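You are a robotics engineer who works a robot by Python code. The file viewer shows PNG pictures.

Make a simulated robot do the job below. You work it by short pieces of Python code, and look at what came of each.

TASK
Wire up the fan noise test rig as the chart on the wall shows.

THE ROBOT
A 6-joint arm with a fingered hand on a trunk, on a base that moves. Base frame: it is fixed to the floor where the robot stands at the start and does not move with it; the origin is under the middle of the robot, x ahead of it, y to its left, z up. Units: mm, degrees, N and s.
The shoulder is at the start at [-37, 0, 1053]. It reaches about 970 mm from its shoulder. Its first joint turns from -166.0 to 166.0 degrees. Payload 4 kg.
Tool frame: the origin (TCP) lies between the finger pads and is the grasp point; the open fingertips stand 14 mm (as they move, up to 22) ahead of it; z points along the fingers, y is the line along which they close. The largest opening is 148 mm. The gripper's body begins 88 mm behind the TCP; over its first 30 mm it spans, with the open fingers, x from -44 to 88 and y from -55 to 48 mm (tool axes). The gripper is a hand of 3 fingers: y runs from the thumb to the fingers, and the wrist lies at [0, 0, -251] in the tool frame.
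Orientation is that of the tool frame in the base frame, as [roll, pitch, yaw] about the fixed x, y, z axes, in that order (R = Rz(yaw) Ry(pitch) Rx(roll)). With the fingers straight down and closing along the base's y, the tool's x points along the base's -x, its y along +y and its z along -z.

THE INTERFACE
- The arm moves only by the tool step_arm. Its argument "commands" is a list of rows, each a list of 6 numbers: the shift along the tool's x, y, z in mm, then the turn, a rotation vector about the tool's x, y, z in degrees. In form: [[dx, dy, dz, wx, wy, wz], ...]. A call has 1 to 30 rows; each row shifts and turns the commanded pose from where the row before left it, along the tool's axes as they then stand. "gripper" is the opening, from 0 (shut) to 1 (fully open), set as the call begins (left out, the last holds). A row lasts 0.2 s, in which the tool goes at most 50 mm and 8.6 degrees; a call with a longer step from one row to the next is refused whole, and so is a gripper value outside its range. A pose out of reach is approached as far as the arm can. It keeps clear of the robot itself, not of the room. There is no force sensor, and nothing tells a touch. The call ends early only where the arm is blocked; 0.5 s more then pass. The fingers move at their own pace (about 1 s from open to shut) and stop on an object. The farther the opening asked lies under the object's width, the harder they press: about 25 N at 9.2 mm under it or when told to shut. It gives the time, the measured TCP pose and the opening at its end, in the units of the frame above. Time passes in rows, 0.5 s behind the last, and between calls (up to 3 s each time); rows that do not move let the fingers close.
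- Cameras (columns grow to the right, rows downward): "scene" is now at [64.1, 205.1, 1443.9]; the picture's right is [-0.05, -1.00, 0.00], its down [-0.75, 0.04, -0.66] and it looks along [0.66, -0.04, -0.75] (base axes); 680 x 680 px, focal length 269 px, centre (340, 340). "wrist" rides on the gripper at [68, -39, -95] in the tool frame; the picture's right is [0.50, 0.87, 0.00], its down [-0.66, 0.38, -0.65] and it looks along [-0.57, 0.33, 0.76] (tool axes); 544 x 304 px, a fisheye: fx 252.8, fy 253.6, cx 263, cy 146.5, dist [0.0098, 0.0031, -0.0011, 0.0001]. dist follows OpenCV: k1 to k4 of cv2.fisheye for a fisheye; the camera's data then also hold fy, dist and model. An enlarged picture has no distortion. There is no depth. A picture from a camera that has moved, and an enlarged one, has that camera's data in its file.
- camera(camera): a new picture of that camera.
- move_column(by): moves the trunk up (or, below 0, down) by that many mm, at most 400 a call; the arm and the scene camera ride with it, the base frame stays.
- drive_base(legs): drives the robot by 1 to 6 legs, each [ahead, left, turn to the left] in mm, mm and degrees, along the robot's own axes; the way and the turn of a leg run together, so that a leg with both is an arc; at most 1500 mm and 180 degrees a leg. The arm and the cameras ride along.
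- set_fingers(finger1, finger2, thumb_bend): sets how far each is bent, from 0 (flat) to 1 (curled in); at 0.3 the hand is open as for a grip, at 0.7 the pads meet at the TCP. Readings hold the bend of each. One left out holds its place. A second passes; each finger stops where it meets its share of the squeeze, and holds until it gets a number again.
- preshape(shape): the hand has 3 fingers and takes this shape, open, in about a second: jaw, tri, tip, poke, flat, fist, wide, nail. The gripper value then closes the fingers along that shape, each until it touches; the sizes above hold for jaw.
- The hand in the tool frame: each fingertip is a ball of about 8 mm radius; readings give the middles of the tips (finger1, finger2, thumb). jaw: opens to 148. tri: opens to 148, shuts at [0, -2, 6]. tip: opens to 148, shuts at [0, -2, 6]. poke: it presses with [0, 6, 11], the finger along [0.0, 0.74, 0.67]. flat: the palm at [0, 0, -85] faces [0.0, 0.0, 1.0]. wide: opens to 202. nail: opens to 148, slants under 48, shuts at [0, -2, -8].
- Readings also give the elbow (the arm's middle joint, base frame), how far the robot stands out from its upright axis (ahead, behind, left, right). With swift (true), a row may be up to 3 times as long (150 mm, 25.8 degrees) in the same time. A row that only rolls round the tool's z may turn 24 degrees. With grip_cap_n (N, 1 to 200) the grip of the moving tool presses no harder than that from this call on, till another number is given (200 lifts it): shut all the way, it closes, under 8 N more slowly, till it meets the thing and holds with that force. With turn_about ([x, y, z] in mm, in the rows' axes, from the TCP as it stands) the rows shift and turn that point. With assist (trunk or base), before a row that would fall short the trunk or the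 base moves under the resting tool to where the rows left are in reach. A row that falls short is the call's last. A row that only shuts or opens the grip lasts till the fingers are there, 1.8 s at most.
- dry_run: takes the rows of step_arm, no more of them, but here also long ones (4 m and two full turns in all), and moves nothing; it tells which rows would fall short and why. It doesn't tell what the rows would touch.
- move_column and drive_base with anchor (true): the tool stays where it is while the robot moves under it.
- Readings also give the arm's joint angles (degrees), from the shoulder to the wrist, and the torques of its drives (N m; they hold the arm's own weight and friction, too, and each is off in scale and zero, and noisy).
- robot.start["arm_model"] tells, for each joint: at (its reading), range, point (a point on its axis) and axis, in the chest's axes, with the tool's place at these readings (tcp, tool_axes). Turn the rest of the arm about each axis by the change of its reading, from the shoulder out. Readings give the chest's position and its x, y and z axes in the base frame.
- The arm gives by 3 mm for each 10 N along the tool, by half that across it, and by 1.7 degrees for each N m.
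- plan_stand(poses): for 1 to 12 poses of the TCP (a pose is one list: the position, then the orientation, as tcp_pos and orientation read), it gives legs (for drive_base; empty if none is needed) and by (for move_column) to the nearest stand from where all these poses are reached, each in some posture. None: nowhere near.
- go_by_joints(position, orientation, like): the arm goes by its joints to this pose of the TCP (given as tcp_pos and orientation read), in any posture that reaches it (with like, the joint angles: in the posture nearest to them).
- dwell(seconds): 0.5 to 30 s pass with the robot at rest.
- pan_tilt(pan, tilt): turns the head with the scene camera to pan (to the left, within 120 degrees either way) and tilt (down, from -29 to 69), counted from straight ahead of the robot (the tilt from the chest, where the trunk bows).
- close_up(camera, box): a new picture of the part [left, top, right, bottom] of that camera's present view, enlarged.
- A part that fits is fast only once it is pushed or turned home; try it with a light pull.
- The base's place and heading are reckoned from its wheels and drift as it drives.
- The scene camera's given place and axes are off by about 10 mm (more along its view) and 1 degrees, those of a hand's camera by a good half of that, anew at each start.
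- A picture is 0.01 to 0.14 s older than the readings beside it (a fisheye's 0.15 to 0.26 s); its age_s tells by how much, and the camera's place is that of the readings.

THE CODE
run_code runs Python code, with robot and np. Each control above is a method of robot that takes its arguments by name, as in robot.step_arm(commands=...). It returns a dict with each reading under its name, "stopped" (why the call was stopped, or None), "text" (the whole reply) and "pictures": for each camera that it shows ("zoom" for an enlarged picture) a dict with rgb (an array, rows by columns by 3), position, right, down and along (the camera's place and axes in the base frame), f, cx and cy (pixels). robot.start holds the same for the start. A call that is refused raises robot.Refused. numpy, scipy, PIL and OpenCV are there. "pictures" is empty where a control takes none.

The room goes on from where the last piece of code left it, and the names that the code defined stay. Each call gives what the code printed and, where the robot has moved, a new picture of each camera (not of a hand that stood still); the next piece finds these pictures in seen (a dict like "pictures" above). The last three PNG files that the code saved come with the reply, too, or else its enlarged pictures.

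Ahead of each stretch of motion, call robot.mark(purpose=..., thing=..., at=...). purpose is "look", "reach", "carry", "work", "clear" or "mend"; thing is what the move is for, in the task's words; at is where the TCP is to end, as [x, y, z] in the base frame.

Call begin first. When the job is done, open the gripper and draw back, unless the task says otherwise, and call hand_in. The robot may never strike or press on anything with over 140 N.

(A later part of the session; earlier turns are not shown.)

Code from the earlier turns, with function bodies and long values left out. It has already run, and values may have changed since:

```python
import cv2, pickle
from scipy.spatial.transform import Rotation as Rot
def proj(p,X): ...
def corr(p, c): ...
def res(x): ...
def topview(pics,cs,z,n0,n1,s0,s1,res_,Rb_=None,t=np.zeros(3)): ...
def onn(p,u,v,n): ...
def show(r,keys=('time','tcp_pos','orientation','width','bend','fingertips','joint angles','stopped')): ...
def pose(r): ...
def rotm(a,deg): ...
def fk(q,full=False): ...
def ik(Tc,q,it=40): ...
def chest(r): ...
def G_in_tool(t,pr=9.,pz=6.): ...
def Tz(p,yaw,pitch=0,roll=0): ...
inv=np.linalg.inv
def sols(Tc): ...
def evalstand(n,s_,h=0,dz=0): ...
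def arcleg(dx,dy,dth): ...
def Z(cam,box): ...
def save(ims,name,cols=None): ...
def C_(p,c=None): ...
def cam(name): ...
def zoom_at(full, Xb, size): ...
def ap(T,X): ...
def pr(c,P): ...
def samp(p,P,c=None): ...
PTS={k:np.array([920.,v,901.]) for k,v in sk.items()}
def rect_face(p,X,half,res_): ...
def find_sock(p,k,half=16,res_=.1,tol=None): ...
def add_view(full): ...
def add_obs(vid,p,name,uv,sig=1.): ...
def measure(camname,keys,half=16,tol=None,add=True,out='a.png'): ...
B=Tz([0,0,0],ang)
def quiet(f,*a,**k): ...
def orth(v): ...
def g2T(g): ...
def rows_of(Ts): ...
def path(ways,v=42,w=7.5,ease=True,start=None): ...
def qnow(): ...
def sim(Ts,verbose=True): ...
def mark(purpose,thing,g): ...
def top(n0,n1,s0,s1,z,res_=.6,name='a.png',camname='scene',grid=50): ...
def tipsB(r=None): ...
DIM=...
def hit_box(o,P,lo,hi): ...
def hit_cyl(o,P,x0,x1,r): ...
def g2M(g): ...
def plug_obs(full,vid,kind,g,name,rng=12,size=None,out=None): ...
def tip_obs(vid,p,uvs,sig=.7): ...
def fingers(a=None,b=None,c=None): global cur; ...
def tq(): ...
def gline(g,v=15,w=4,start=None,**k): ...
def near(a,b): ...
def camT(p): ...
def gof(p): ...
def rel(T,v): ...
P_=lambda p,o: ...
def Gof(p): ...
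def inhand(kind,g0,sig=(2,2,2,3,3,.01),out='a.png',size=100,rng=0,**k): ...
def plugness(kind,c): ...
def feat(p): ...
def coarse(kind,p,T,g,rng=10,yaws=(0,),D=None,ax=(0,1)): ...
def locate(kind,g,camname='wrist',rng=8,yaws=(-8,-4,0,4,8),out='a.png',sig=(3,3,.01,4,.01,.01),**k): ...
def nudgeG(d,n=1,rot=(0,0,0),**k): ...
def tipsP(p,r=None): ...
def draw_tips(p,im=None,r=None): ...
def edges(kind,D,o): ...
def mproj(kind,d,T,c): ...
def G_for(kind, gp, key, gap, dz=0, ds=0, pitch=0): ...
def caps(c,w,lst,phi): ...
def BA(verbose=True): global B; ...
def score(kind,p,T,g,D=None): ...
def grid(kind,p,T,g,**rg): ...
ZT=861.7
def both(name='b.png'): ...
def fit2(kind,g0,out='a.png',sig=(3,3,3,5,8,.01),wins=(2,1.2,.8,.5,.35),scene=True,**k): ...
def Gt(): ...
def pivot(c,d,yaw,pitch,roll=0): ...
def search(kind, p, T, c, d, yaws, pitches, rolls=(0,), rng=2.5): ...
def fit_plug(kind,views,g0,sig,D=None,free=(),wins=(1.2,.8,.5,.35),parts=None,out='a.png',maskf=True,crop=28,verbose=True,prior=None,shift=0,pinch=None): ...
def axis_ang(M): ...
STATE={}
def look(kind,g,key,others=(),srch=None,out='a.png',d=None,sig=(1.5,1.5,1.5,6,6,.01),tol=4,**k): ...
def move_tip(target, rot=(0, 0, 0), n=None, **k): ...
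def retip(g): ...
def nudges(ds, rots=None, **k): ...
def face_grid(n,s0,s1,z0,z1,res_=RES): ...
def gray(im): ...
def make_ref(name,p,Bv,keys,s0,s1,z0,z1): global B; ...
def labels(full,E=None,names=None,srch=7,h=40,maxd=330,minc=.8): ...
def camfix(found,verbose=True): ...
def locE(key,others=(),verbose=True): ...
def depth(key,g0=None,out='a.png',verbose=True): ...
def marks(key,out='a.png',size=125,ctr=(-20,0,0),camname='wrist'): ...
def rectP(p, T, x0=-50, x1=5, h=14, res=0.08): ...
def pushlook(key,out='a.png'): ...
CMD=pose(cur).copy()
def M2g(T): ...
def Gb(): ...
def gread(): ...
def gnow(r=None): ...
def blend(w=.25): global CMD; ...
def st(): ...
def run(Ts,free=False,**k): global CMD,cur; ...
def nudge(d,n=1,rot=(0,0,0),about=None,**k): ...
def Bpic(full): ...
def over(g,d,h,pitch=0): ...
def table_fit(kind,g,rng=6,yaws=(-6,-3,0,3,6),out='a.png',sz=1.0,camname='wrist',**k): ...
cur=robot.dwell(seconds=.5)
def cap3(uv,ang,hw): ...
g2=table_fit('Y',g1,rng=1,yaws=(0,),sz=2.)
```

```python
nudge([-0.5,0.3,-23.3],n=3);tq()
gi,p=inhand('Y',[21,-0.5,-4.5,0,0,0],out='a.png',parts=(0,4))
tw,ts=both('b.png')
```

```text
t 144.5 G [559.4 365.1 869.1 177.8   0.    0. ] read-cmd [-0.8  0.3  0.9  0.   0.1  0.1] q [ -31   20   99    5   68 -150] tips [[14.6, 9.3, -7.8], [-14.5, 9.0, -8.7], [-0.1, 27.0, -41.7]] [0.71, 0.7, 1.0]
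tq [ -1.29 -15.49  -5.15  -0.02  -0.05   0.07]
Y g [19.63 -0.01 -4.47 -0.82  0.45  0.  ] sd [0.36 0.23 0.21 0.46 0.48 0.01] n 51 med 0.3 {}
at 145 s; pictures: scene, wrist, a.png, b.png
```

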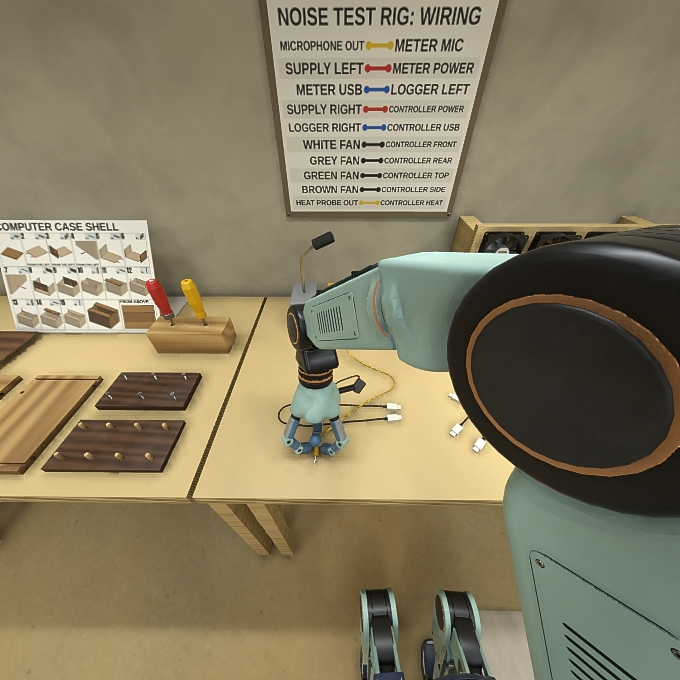

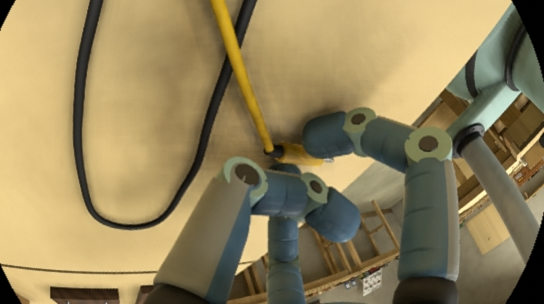

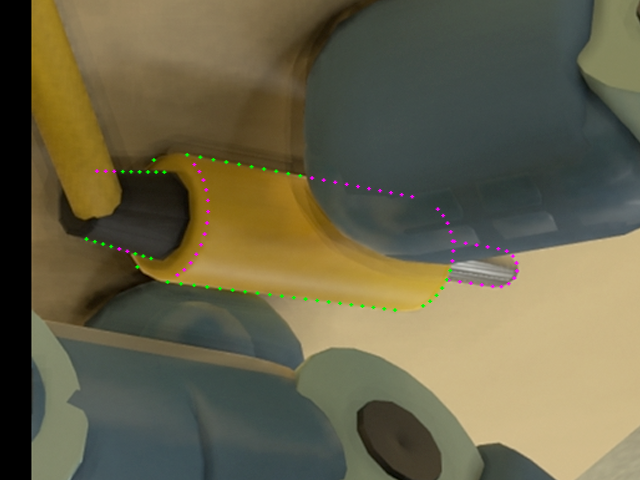

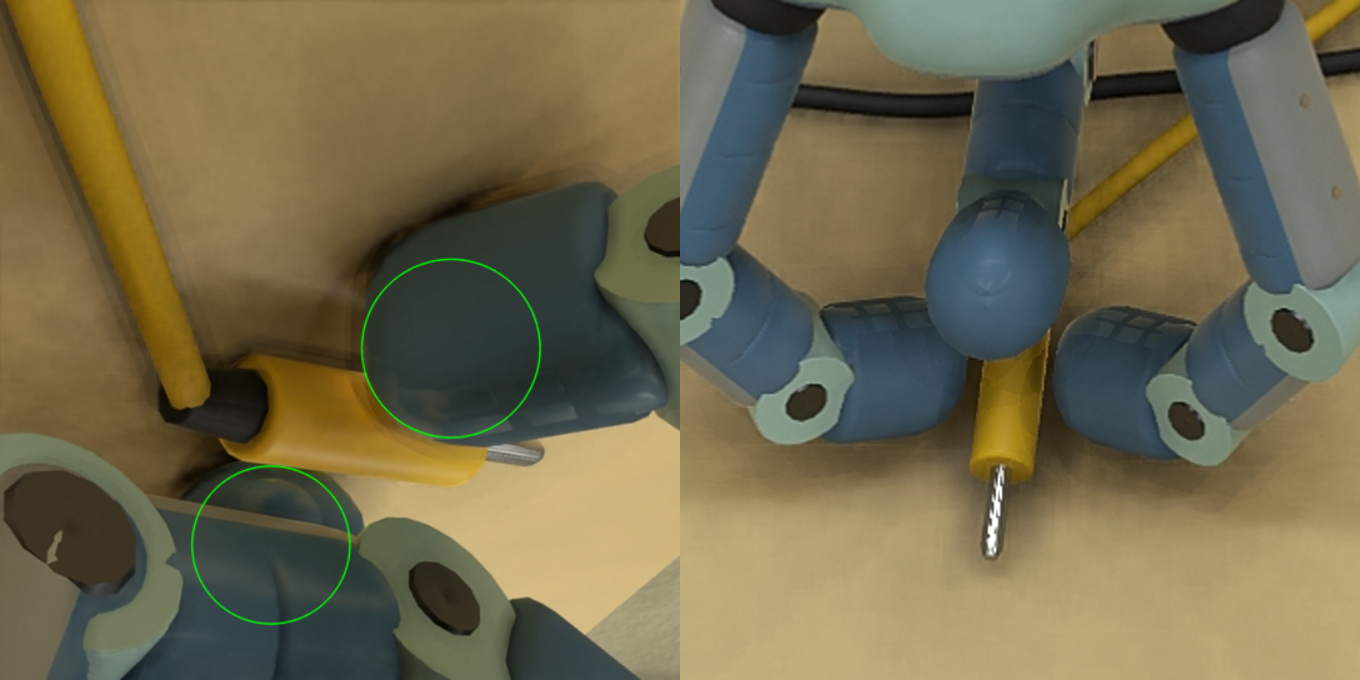

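```python
fingers(.97,None,.97);tq()
mark('carry','second plug of the yellow cable',gnow()+[0,0,14,0,0,0])
T0=CMD.copy();Ts=[T0]
for dz in(1,2.5,4.5,8,14):
    T=T0.copy();T[2,3]+=dz;Ts.append(T)
run(Ts);tq();print(ap(inv(Gt()),np.array(cur['fingertips'])).round(1).tolist())
tw,ts=both('b.png')
```

```text
t 145.5 G [559.4 365.1 869.1 177.8   0.    0. ] read-cmd [-1.4  1.1  3.7  0.   0.1  0. ] q [ -31   20   99    5   68 -150] tips [[12.3, 6.8, -8.7], [-11.8, 7.2, -8.4], [-0.4, 27.7, -43.0]] [0.72, 0.72, 1.0]
tips in G [[1.2, 12.3, -0.9], [1.7, -11.8, -1.1], [9.1, -0.4, 38.4]]
tq [ -1.   -14.3   -4.86  -0.11  -0.29   0.05]
t 147.0 G [559.4 365.1 883.1 177.8   0.    0. ] read-cmd [-0.9  1.5 -0.9  0.   0.1  0.1] q [ -31   19   98    5   70 -149] tips [[11.7, 6.1, -6.0], [-13.4, 5.8, -6.3], [0.5, 27.3, -42.5]] [0.71, 0.71, 1.0]
tq [ -1.33 -16.6   -6.35   0.23   0.38   0.  ]
[[1.5, 11.7, -3.7], [1.1, -13.4, -3.5], [8.9, 0.5, 37.8]]
at 147 s; pictures: scene, wrist, b.png
```

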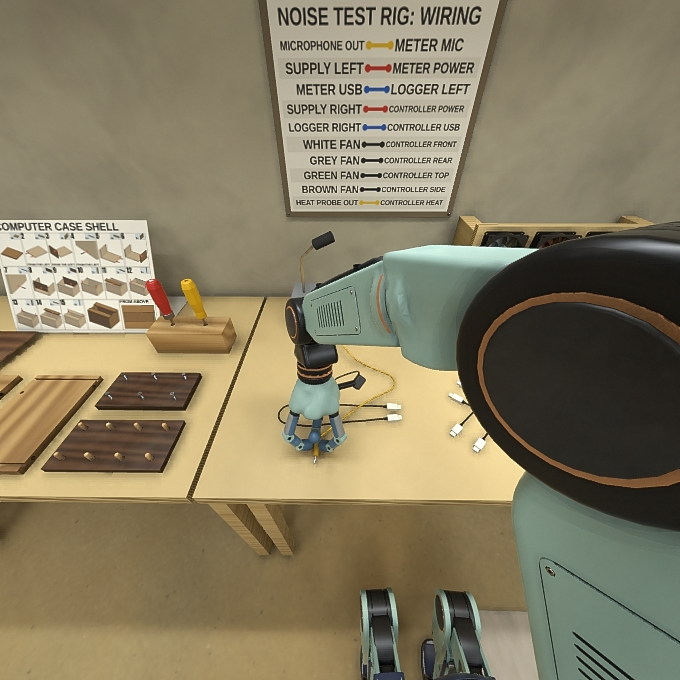

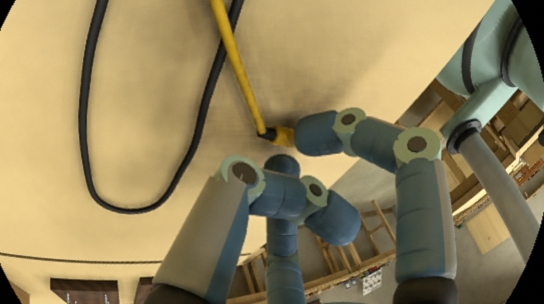

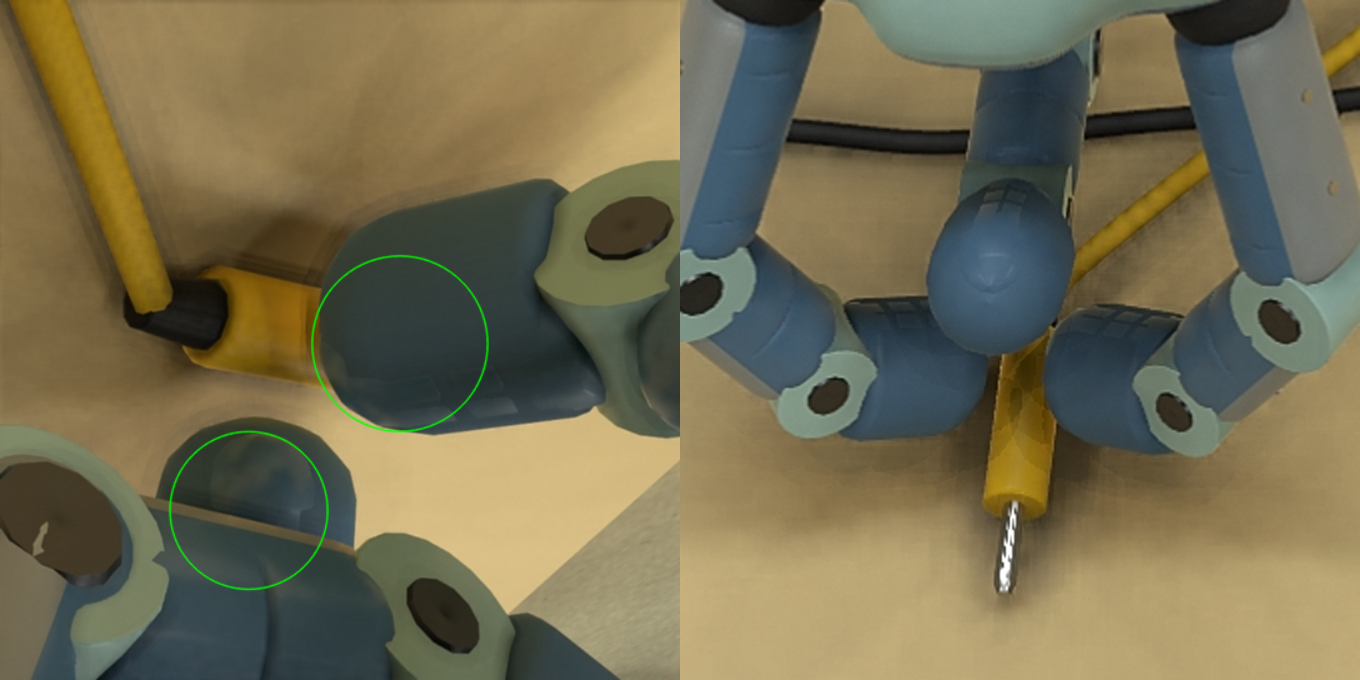

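```python
mark('mend','second plug of the yellow cable',gnow()+[0,0,-14,0,0,0])
nudge([0,0,4],gripper=.118,grip_cap_n=28)
fingers(None,1.0,None)
gi,p=inhand('Y',[20,-0.5,-22,0,0,0],out='a.png',parts=(0,4),rng=3)
```

```text
t 147.7 G [559.4 365.1 887.1 177.8   0.    0. ] read-cmd [-0.   0.6 -0.1  0.   0.1  0.1] q [ -31   18   98    5   70 -149] tips [[14.1, 7.9, -8.2], [-15.6, 7.4, -8.2], [-0.5, -15.4, -8.3]] [0.71, 0.71, 0.59]
t 148.9 G [559.4 365.1 887.1 177.8   0.    0. ] read-cmd [-0.   0.6 -0.1  0.   0.1  0.1] q [ -31   18   98    5   70 -149] tips [[14.1, 7.9, -8.2], [-15.6, 7.4, -8.2], [-0.2, 26.6, -37.2]] [0.71, 0.71, 1.0]
tips in G [[2.4, 14.1, -1.0], [1.9, -15.6, -1.2], [10.1, -0.2, 32.6]]
Y g [ 21.43  -1.18 -21.6   -2.14   1.94   0.  ] sd [0.53 0.5  0.64 1.43 1.84 0.01] n 43 med 0.19 {}
at 149 s; pictures: scene, wrist, a.png
```

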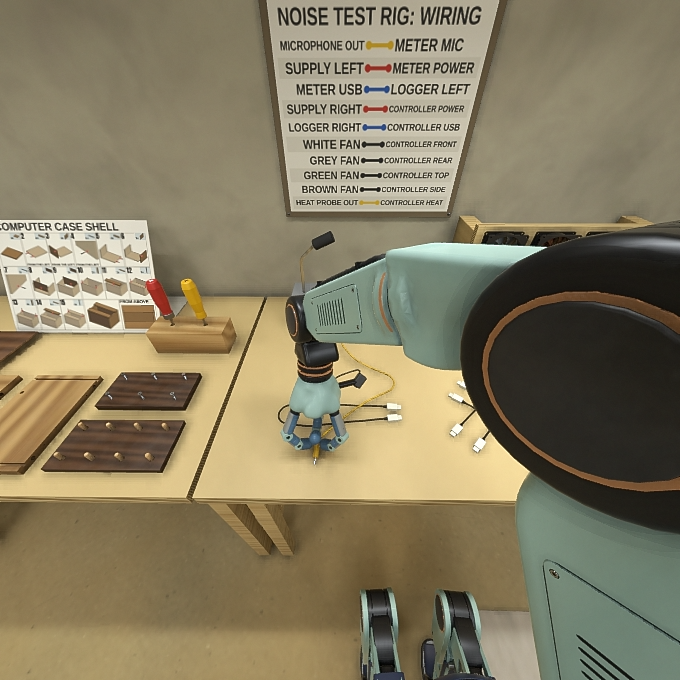

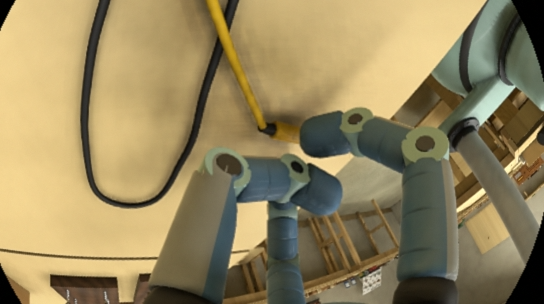

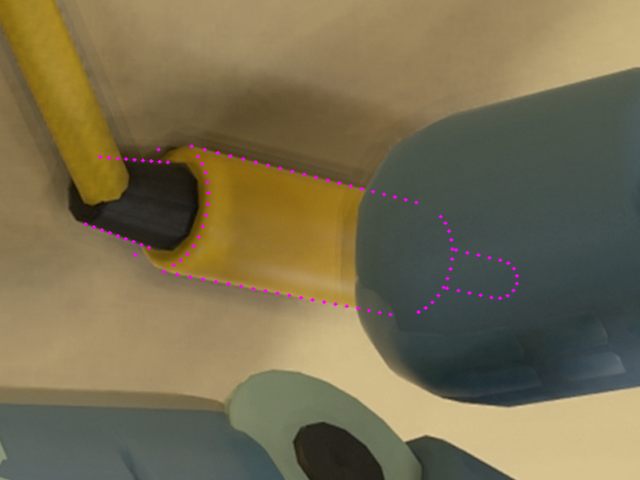

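```python
nudge([0,0,-17.4],n=3);tq()
fingers(.97,None,.97);tq()
mark('carry','second plug of the yellow cable',gnow()+[0,0,14,0,0,0])
def lift(dzs=(1.5,3,4.5,6,9,14),**k):
    T0=CMD.copy();Ts=[T0]
    for dz in dzs:
        T=T0.copy();T[2,3]+=dz;Ts.append(T)
    run(Ts,**k);tq();print(ap(inv(Gt()),np.array(cur['fingertips'])).round(1).tolist())
lift()
tw,ts=both('b.png')
```

```text
t 149.8 G [559.4 365.1 869.7 177.8   0.    0. ] read-cmd [-0.8  1.9  0.5  0.   0.   0. ] q [ -31   20   99    5   68 -150] tips [[14.1, 7.9, -8.2], [-15.6, 7.4, -8.2], [-0.2, 28.2, -39.3]] [0.71, 0.71, 1.0]
tq [ -1.07 -15.17  -5.79  -0.02  -0.11   0.02]
t 150.7 G [559.4 365.1 869.7 177.8   0.    0. ] read-cmd [ 0.6  1.6  4.8 -0.1  0.1 -0.1] q [ -31   19   98    5   69 -150] tips [[11.0, 5.8, -6.1], [-10.8, 6.2, -5.7], [0.0, 28.4, -38.0]] [0.72, 0.72, 1.0]
tips in G [[1.1, 11.0, -3.7], [1.7, -10.8, -4.0], [11.5, 0.0, 34.0]]
tq [ -0.67 -11.96  -3.56  -0.48  -0.7    0.06]
t 152.3 G [559.4 365.1 883.7 177.8   0.    0. ] read-cmd [-0.6 -0.3 -2.1 -0.1  0.1  0. ] q [ -31   18   98    5   70 -149] tips [[10.2, 5.0, -3.0], [-11.3, 5.0, -2.7], [-0.6, 27.8, -41.5]] [0.72, 0.71, 1.0]
tq [ -1.62 -16.96  -6.42   0.22   0.38   0.09]
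[[1.5, 10.2, -6.9], [1.6, -11.3, -7.2], [9.7, -0.6, 37.1]]
at 152 s; pictures: scene, wrist, b.png
```

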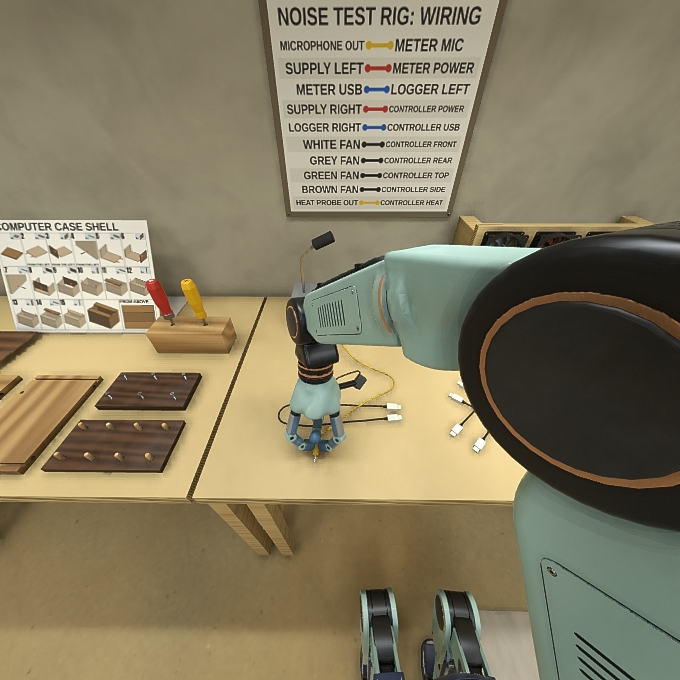

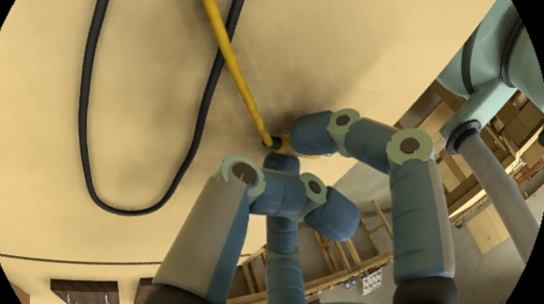

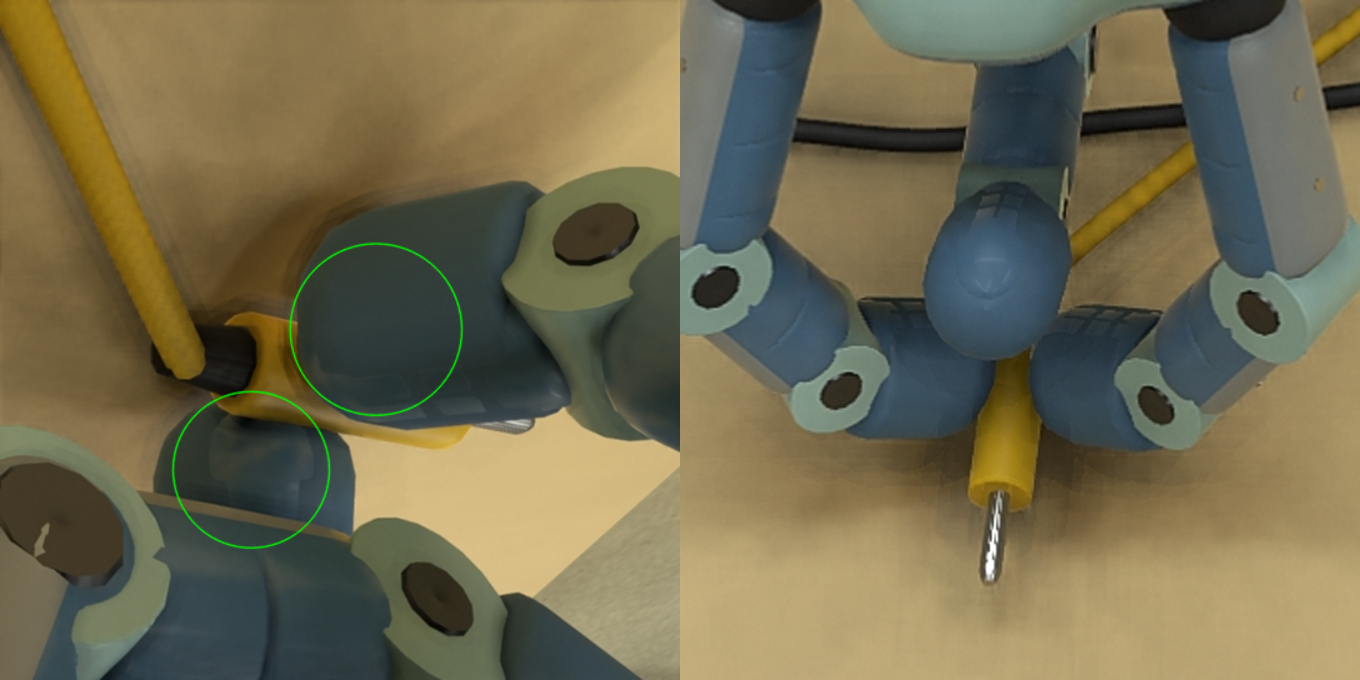

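```python
gi=fit2('Y',[20,0,-11.5,0,0,0],out='a.png',parts=(0,1,2,4))
```

```text
Y g [20.98 -0.2  -9.8   0.6  -2.69  0.  ] sd [0.43 0.3  0.29 0.25 0.28 0.01] n 110 med 0.71 {} [ 1.39 -0.97]
at 152 s; pictures: a.png
```

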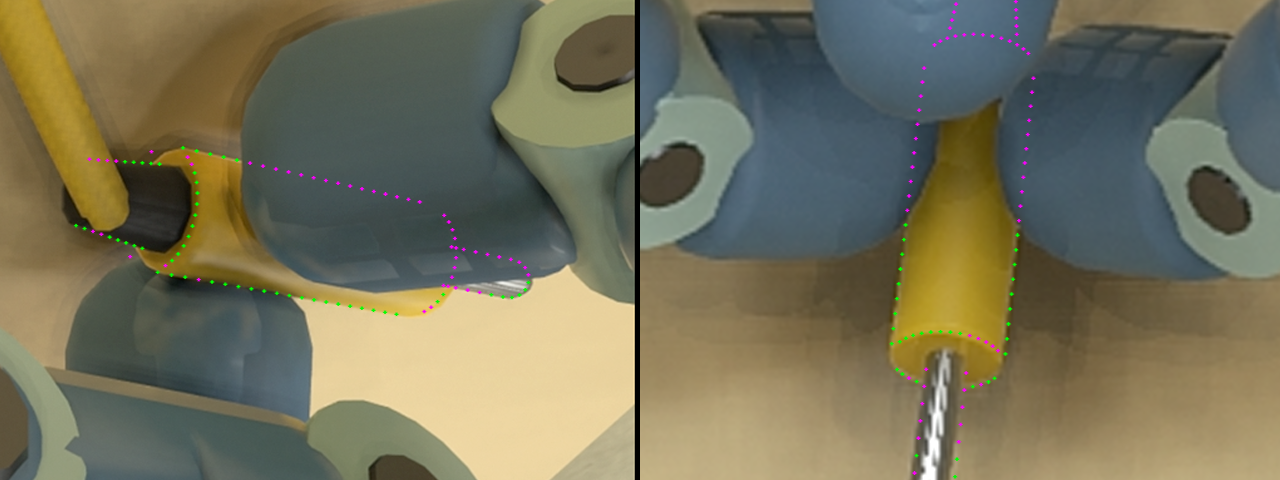

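```python
gt=G_for('Y',gi,'mic',16);gt[3:]=0;gt[:3]=PTS['mic']+[-16-13.8-gi[0],0,-gi[2]-.5]
print(gt)
Ts=path([[560,385,895,130],[600,418,901,75],[690,430,906,28],[800,428,910,3],gt],v=36,w=8.2)
ok,Q=sim(Ts)
if ok:
    mark('carry','second plug of the yellow cable to MICROPHONE OUT',gt)
    run(Ts,free=True);tq()
    both('b.png')
```

```text
[869.23 427.91 910.17   0.     0.     0.  ]
sim ok True n 25 end [-30.  42.  51. -18.  60.  35.   0.] min [ -36.    8.   51.  -21.   32. -149.    0.] max [-28.  42. 113.  19.  70.  39.   0.] min|J6| 32.0 maxstep [ 2.  6. 11.  6.  5. 13.]
t 157.9 G [869.4 427.5 909.8  -0.   -0.    0. ] read-cmd [ 0.5 -1.1 -1.2 -0.   0.   0.2] q [-30  41  52 -18  60  35] tips [[10.2, 5.0, -3.0], [-11.3, 5.0, -2.7], [-0.6, 27.8, -41.5]] [0.72, 0.71, 1.0]
tq [ -2.46 -23.74  -8.03  -0.22  -0.24   0.11]
at 158 s; pictures: scene, wrist, b.png
```

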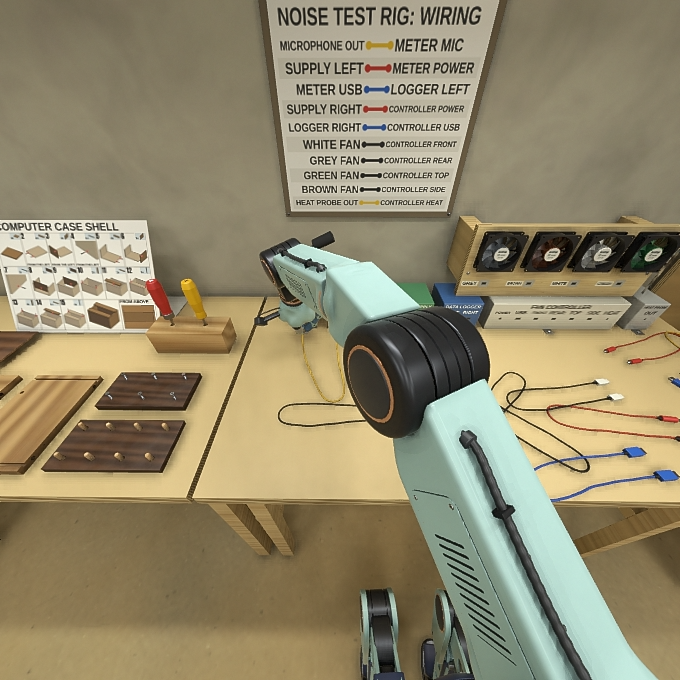

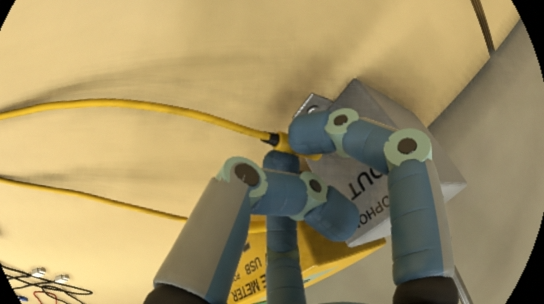

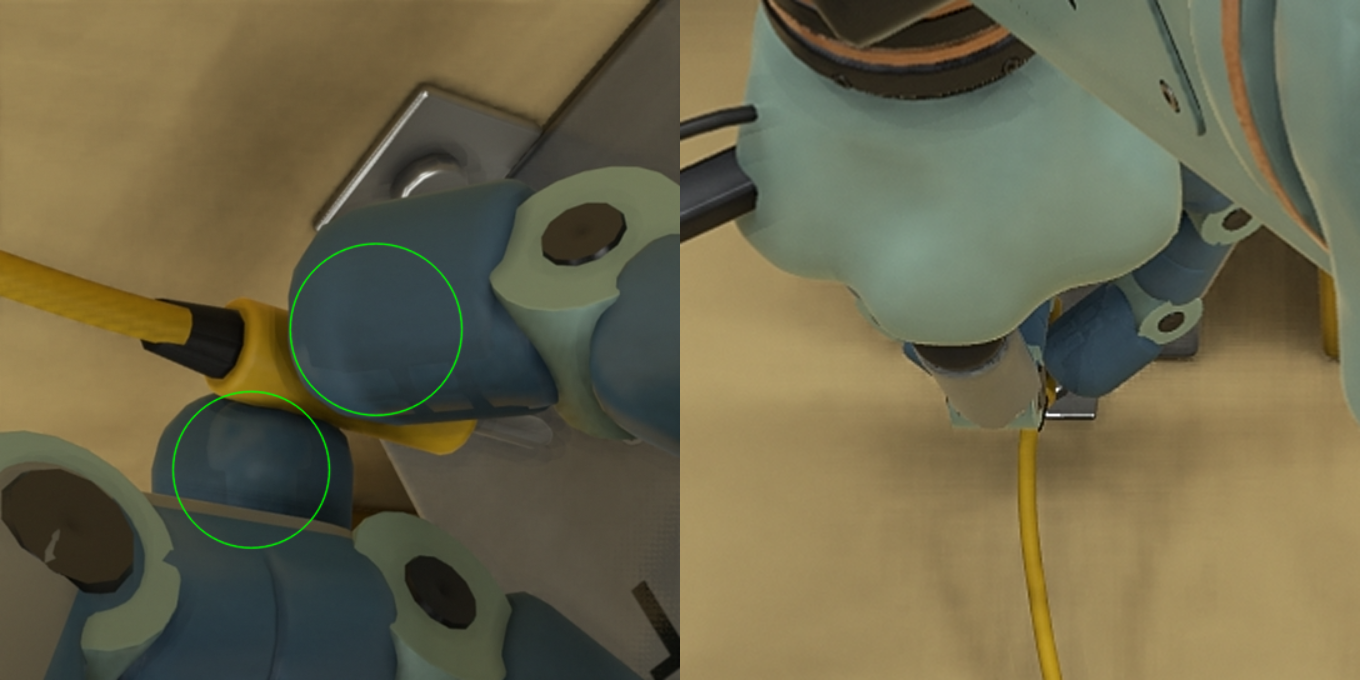

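```python
def look2(kind,g,key,srch=0,out='a.png',sig=(1.5,1.,1.,6,6,.01),others=(),**k):
    full,E,fd=locE(key,others,verbose=True);G=Gof(full);p=zoom_at(full,ap(G@g2M(g),[-8,0,0]),115);L=DIM[kind]
    if srch:
        M=g2M(g);d_=M[0,3]/M[0,0];c=M[:3,3]-M[:3,0]*d_
        g=search(kind,p,G,c,d_,g[3]+np.arange(-srch,srch+1,3),g[4]+np.arange(-srch,srch+1,3),(g[5],))
    k.setdefault('parts',(0,1,2,4) if kind in'YR' else (0,1,2,3,4));k.setdefault('wins',(1.,.6,.4,.3));k.setdefault('pinch',(0,.7))
    g,D,ims=fit_plug(kind,[(p,G)],g,sig,out=None,**k)
    GB=E@inv(B)@G;M=GB@g2M(g);tip=ap(M,[L['Lp']-L.get('c',0),0,0])-PTS[key];a=g2M(g);e=M2g(M)[3:]
    print('tip-socket',tip.round(2),'plug yaw,pitch,roll',e.round(1),'G',(GB[:3,3]-PTS[key]).round(1),'vis-cmd',(GB[:3,3]-Gb()[:3,3]).round(1),'pinch yz',(a[:3,3]-a[:3,0]*a[0,3]/a[0,0])[1:].round(1),'d',round(a[0,3]/a[0,0],1))
    im=ims[0];c=C_(p);Mx=p['Mx']
    for X,col in((ap(B@inv(E),PTS[key]),(0,255,255)),(ap(B@inv(E),PTS[key]+tip*[0,1,1]),(255,0,0))):
        cv2.drawMarker(im,tuple(int(round(v)) for v in Mx@np.r_[pr(c,X)-.5,1]),col,0,12,1)
    if out:save(im,out)
    STATE.update(g=g,tip=tip,GB=GB,M=M,fd=fd,E=E,p=p,ang=e,key=key);return g
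gi=look2('Y',gi,'mic',srch=6)
```

```text
camfix [] + 20 [ 3.07 -1.66 -1.66  0.05  0.05 -0.05] sd [0.76 0.21 0.52] res [0.3 0.7] out 0
Y g [ 20.64   0.92  -7.91   3.39 -11.56   0.  ] sd [0.39 0.25 0.25 0.36 0.45 0.01] n 56 med 0.47 {} 
tip-socket [-16.06  -2.69   1.93] plug yaw,pitch,roll [  3.2 -11.7   0. ] G [-48.5  -4.2   7.3] vis-cmd [ 2.1 -3.8 -1.6] pinch yz [ -0.3 -12.1] d 21.1
at 158 s; pictures: a.png
```

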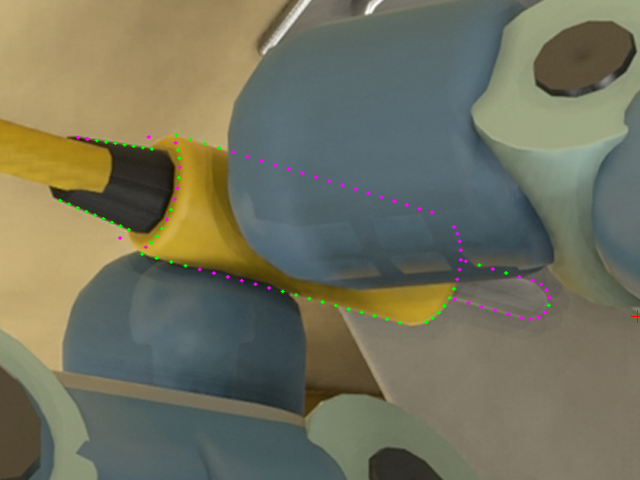

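```python
mark('work','yellow plug into MICROPHONE OUT',gnow()+[30,3,0,0,0,0])
move_tip([-4.5,0,-0.4],rot=(0,4,-3.2),n=2)
gi=look2('Y',gi,'mic')
```

```text
move [11.99  4.49 -0.07]
t 158.7 G [881.4 432.  909.7  -3.2   4.   -0.1] read-cmd [-1.2  0.3  0.  -0.2  0.1  0.1] q [-30  50  34 -15  73  34] tips [[10.2, 5.0, -3.0], [-11.3, 5.0, -2.7], [-0.6, 27.8, -41.5]] [0.72, 0.71, 1.0]
camfix [] + 15 [ 2.69  0.06 -1.23 -0.02 -0.02  0.14] sd [0.77 0.18 0.55] res [0.3 0.8] out 0
Y g [ 20.58   0.97  -7.75   3.27 -12.06   0.  ] sd [0.38 0.25 0.24 0.34 0.42 0.01] n 60 med 0.54 {} 
tip-socket [-5.08  1.46  1.7 ] plug yaw,pitch,roll [-0.2 -8.   0.1] G [-37.    1.8   9.2] vis-cmd [ 1.6 -2.3  0.4] pinch yz [ -0.2 -12.2] d 21.1
at 159 s; pictures: scene, wrist, a.png
```

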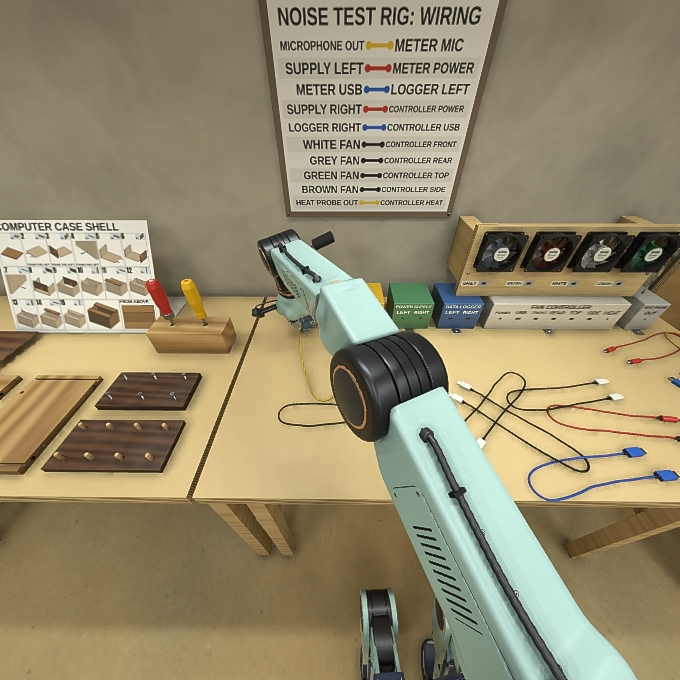

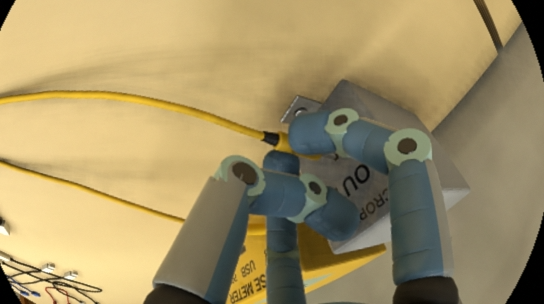

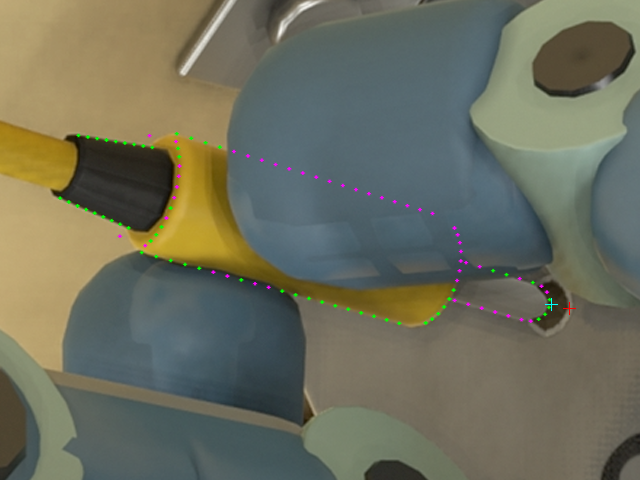

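```python
def seq(ds,rots=None,**k):
    # relative steps (bench axes) about the pinch, one row each
    T=CMD.copy();Ts=[T]
    for i,d in enumerate(ds):
        Gp=(T@Gt())[:3,3];R=Rot.from_rotvec(B[:3,:3]@np.radians(rots[i] if rots else (0,0,0))).as_matrix();E=np.eye(4);E[:3,:3]=R;E[:3,3]=Gp-R@Gp+B[:3,:3]@np.array(d,float);T=E@T;Ts.append(T)
    return run(Ts,**k)
seq([[1.5,-1.5,-2.1],[1,0,0],[2.5,0,.3],[2.5,0,.4]]);tq()
gi=look2('Y',gi,'mic',parts=(0,2,4))
```

```text
t 159.8 G [888.9 430.5 908.3  -3.2   4.   -0.1] read-cmd [-0.1  0.3  0.  -0.2  0.1  0.1] q [-29  53  28 -14  75  33] tips [[10.3, 4.9, -3.3], [-11.7, 3.8, -3.1], [-0.6, 27.8, -41.5]] [0.72, 0.72, 1.0]
tq [ -1.84 -26.45  -7.94  -0.34  -0.6    0.07]
camfix [] + 17 [ 1.74 -1.36  0.19  0.02  0.05 -0.06] sd [0.69 0.17 0.52] res [0.4 1.1] out 0
Y g [ 19.86   1.16  -7.58   1.61 -10.2    0.  ] sd [0.47 0.31 0.29 0.35 0.46 0.01] n 55 med 0.84 {} 
tip-socket [-0.   -0.04 -0.36] plug yaw,pitch,roll [-2.1 -6.1  0.1] G [-31.3   0.5   7.3] vis-cmd [-0.1 -2.1 -0.1] pinch yz [  0.6 -11.2] d 20.2
at 160 s; pictures: scene, wrist, a.png
```

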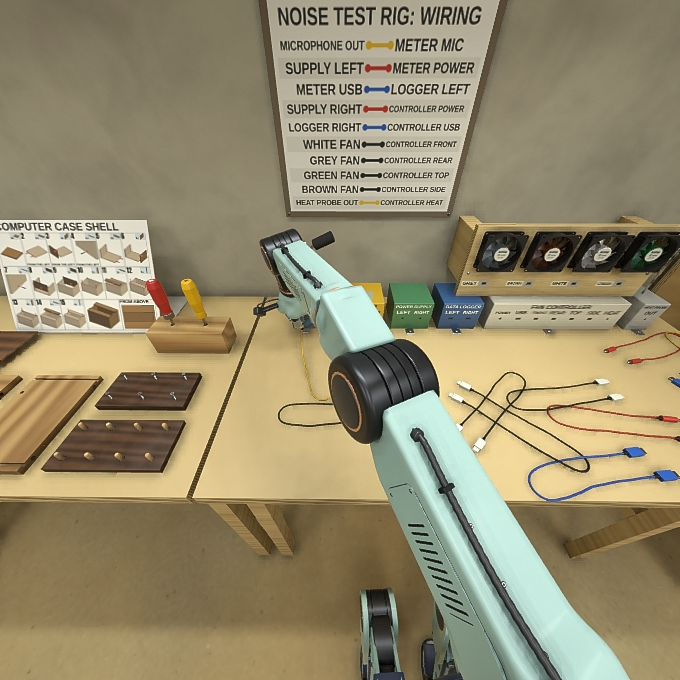

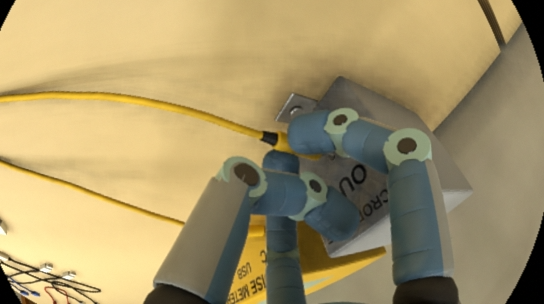

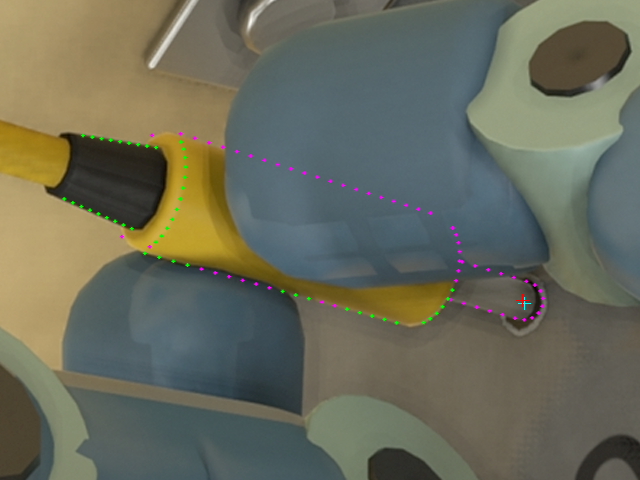

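```python
seq([[2.5,-.3,.8],[2.5,-.4,1.4],[2.5,-.4,1.4],[2.5,0,.4],[2.5,0,0],[2.5,0,0]],[(0,0,0),(0,0,.5),(0,-.5,.5),(0,-1,.5),(0,-1,.5),(0,-1,.5)]);tq()
gi=look2('Y',gi+[-1,0,-3,1,8,0],'mic',parts=(0,2,4),srch=6)
```

```text
t 161.4 G [903.9 429.4 912.3  -0.7   0.5   0. ] read-cmd [ 0.4  0.   1.6 -0.2 -0.3 -0.2] q [-29  52  30 -16  71  31] tips [[10.4, 1.5, -4.9], [-11.7, 3.8, -3.1], [0.5, 25.8, -45.3]] [0.72, 0.71, 1.0]
tq [ -1.35 -26.17  -8.34  -0.48  -1.13   0.09]
camfix [] + 6 [ 3.09  0.13  1.1   0.01 -0.04  0.01] sd [1.01 1.22 0.76] res [0.5 0.6] out 0
Y g [20.19 -0.14 -8.5  -1.5  -9.62  0.  ] sd [0.9  0.62 0.76 1.77 2.36 0.01] n 13 med 0.64 {} 
tip-socket [17.06 -1.03  4.93] plug yaw,pitch,roll [-2.4 -9.4 -0.3] G [-15.    0.   11.6] vis-cmd [ 1.2 -1.5  0.1] pinch yz [  0.4 -11.9] d 20.5
at 161 s; pictures: scene, wrist, a.png
```

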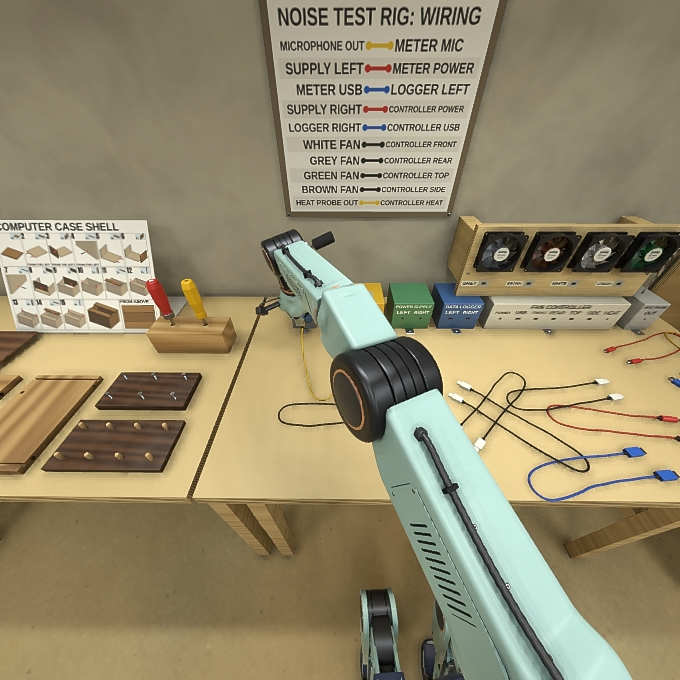

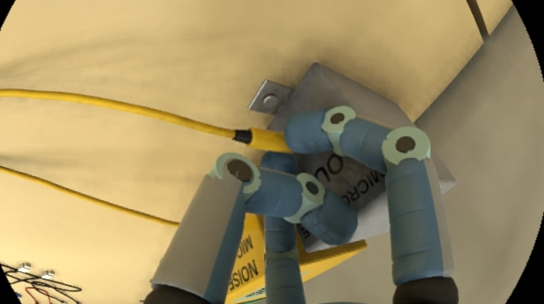

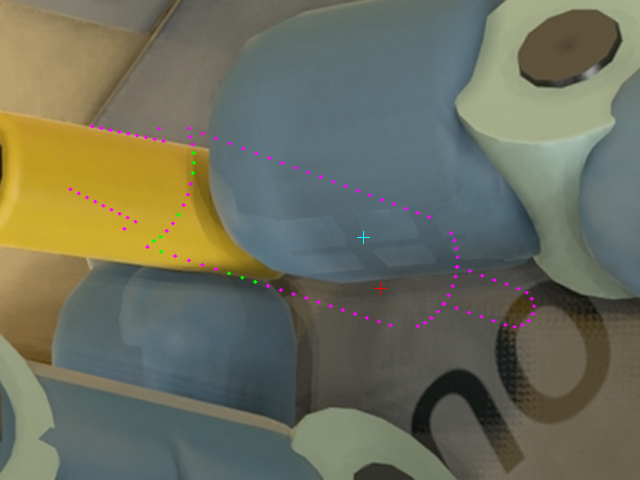

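```python
depth('mic',out='a.png')
p,T=marks('mic',out='b.png',size=110,ctr=(-25,0,0))
print(seen.keys())
```

```text
gap 10.17 g [-10.17  -0.41  -0.59   2.34  -2.14   0.  ] score 7.0 G [-14.96  -0.    11.55] tips [[-17.3, 10.4, 5.2], [-14.9, -11.7, 4.4]] nlab 6
dict_keys(['scene', 'wrist'])
at 161 s; pictures: a.png, b.png
```

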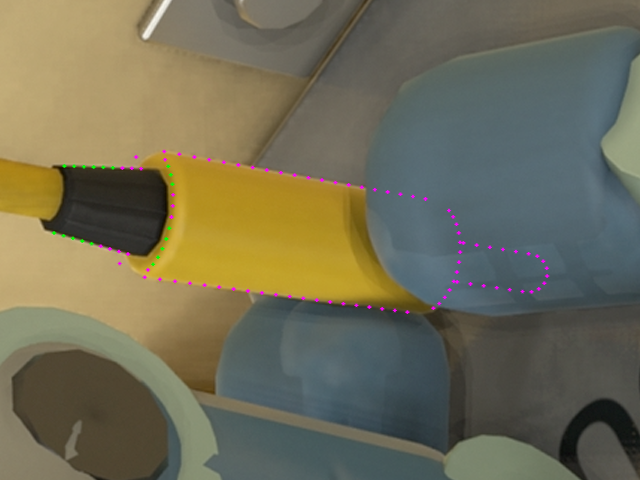

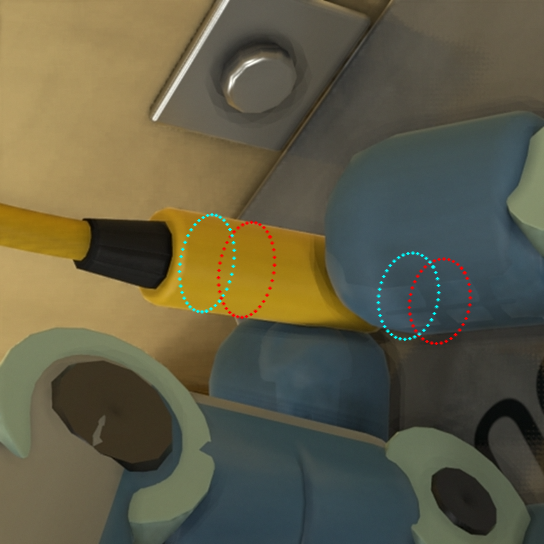

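```python
nudge([-1,0,0],n=3,rot=(0,-19,0),about=[-1,0,-9]);tq()
depth('mic',out='b.png')
fingers(.97,None,.97);tq()
depth('mic',out='a.png')
```

```text
t 162.5 G [899.9 429.4 912.2  -0.8 -18.5   0.3] read-cmd [ 0.8 -0.2  1.5 -0.2 -0.   0.1] q [-32  37  66 -41  38  57] tips [[8.7, 3.8, -3.5], [-9.6, 4.8, -2.9], [0.3, 27.9, -42.4]] [0.72, 0.72, 1.0]
tq [ -2.72 -22.42  -7.57  -0.07  -0.25   0.03]
gap 12.77 g [-12.77   1.49  -1.62   2.39  -7.09   0.  ] score 7.0 G [-20.     1.88  11.67] tips [[-17.6, 10.6, 5.3], [-16.7, -7.7, 5.3]] nlab 8
t 163.8 G [899.9 429.4 912.2  -0.8 -18.5   0.3] read-cmd [ 0.5  0.   1.3 -0.3  0.1  0. ] q [-32  37  66 -41  38  56] tips [[6.3, -1.7, -5.7], [-5.6, -1.2, -4.6], [-0.3, 27.5, -39.3]] [0.75, 0.75, 1.0]
tips in G [[-5.8, 6.3, -6.7], [-4.9, -5.6, -7.5], [10.2, -0.3, 34.9]]
tq [ -2.11 -23.12  -7.95  -0.3   -0.35   0.06]
gap 13.28 g [-13.28  -0.85  -0.12   2.39  -2.05   0.  ] score 2.2 G [-19.04   0.37  11.36] tips [[-22.3, 6.8, 3.2], [-21.4, -5.1, 2.6]] nlab 7
at 164 s; pictures: scene, wrist, b.png, a.png
```

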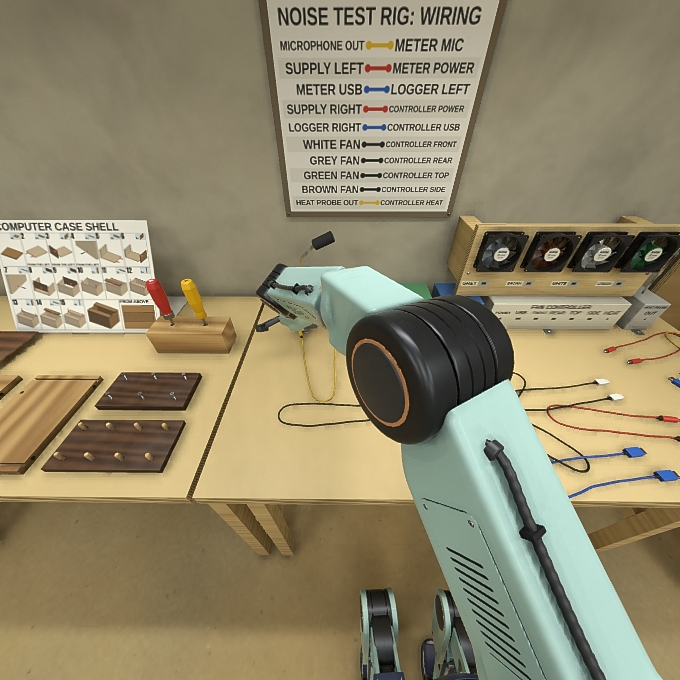

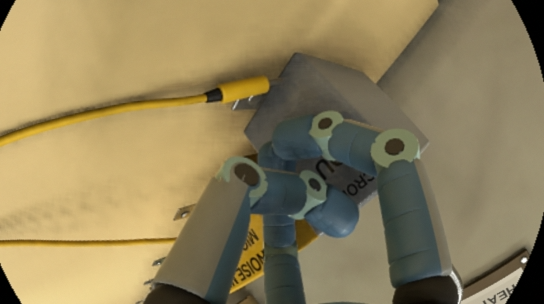

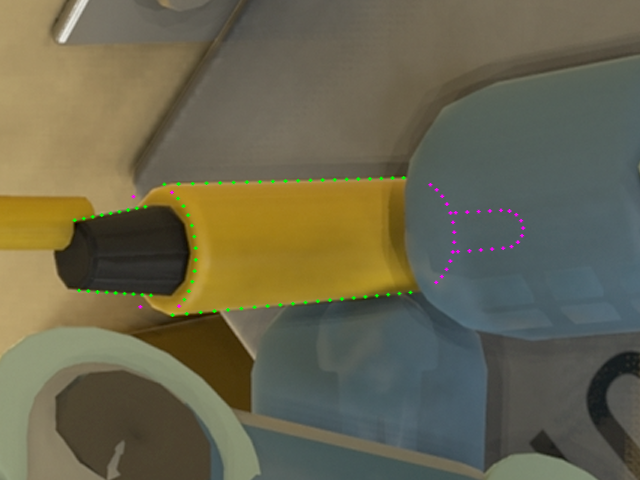

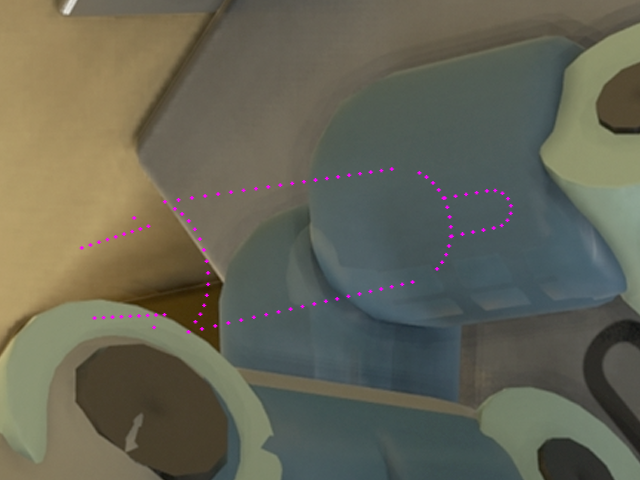

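```python
full,E,fd=locE('mic');T=B@inv(E)
ss=np.arange(490,370,-.15);nn=np.arange(940,820,-.15);Sg,Ng=np.meshgrid(ss,nn);P=ap(T,np.stack([Ng,Sg,np.full_like(Sg,ZT+5)],-1))
p=zoom_at(full,ap(T,[890,430,ZT+5]),200);im=samp(p,P).copy()
for s_ in range(380,490,10):cv2.putText(im,str(s_),(int((490-s_)/.15),12),0,.35,(255,0,255),1);cv2.line(im,(int((490-s_)/.15),0),(int((490-s_)/.15),20),(0,0,0),1)
for n_ in range(830,940,10):cv2.putText(im,str(n_),(0,int((940-n_)/.15)),0,.35,(255,0,255),1);cv2.line(im,(0,int((940-n_)/.15)),(20,int((940-n_)/.15)),(0,0,0),1)
s=cam('scene');q=zoom_at(s,ap(B,[890,430,ZT+5]),60)
save([im,q],'a.png');save(p,'b.png');print(PTS['mic'])
```

```text
camfix [] + 7 [ 4.28 -0.58  0.84  0.02 -0.04 -0.01] sd [0.82 0.35 0.49] res [0.5 1.8] out 0
[920.   427.91 900.86]
at 164 s; pictures: a.png, b.png
```

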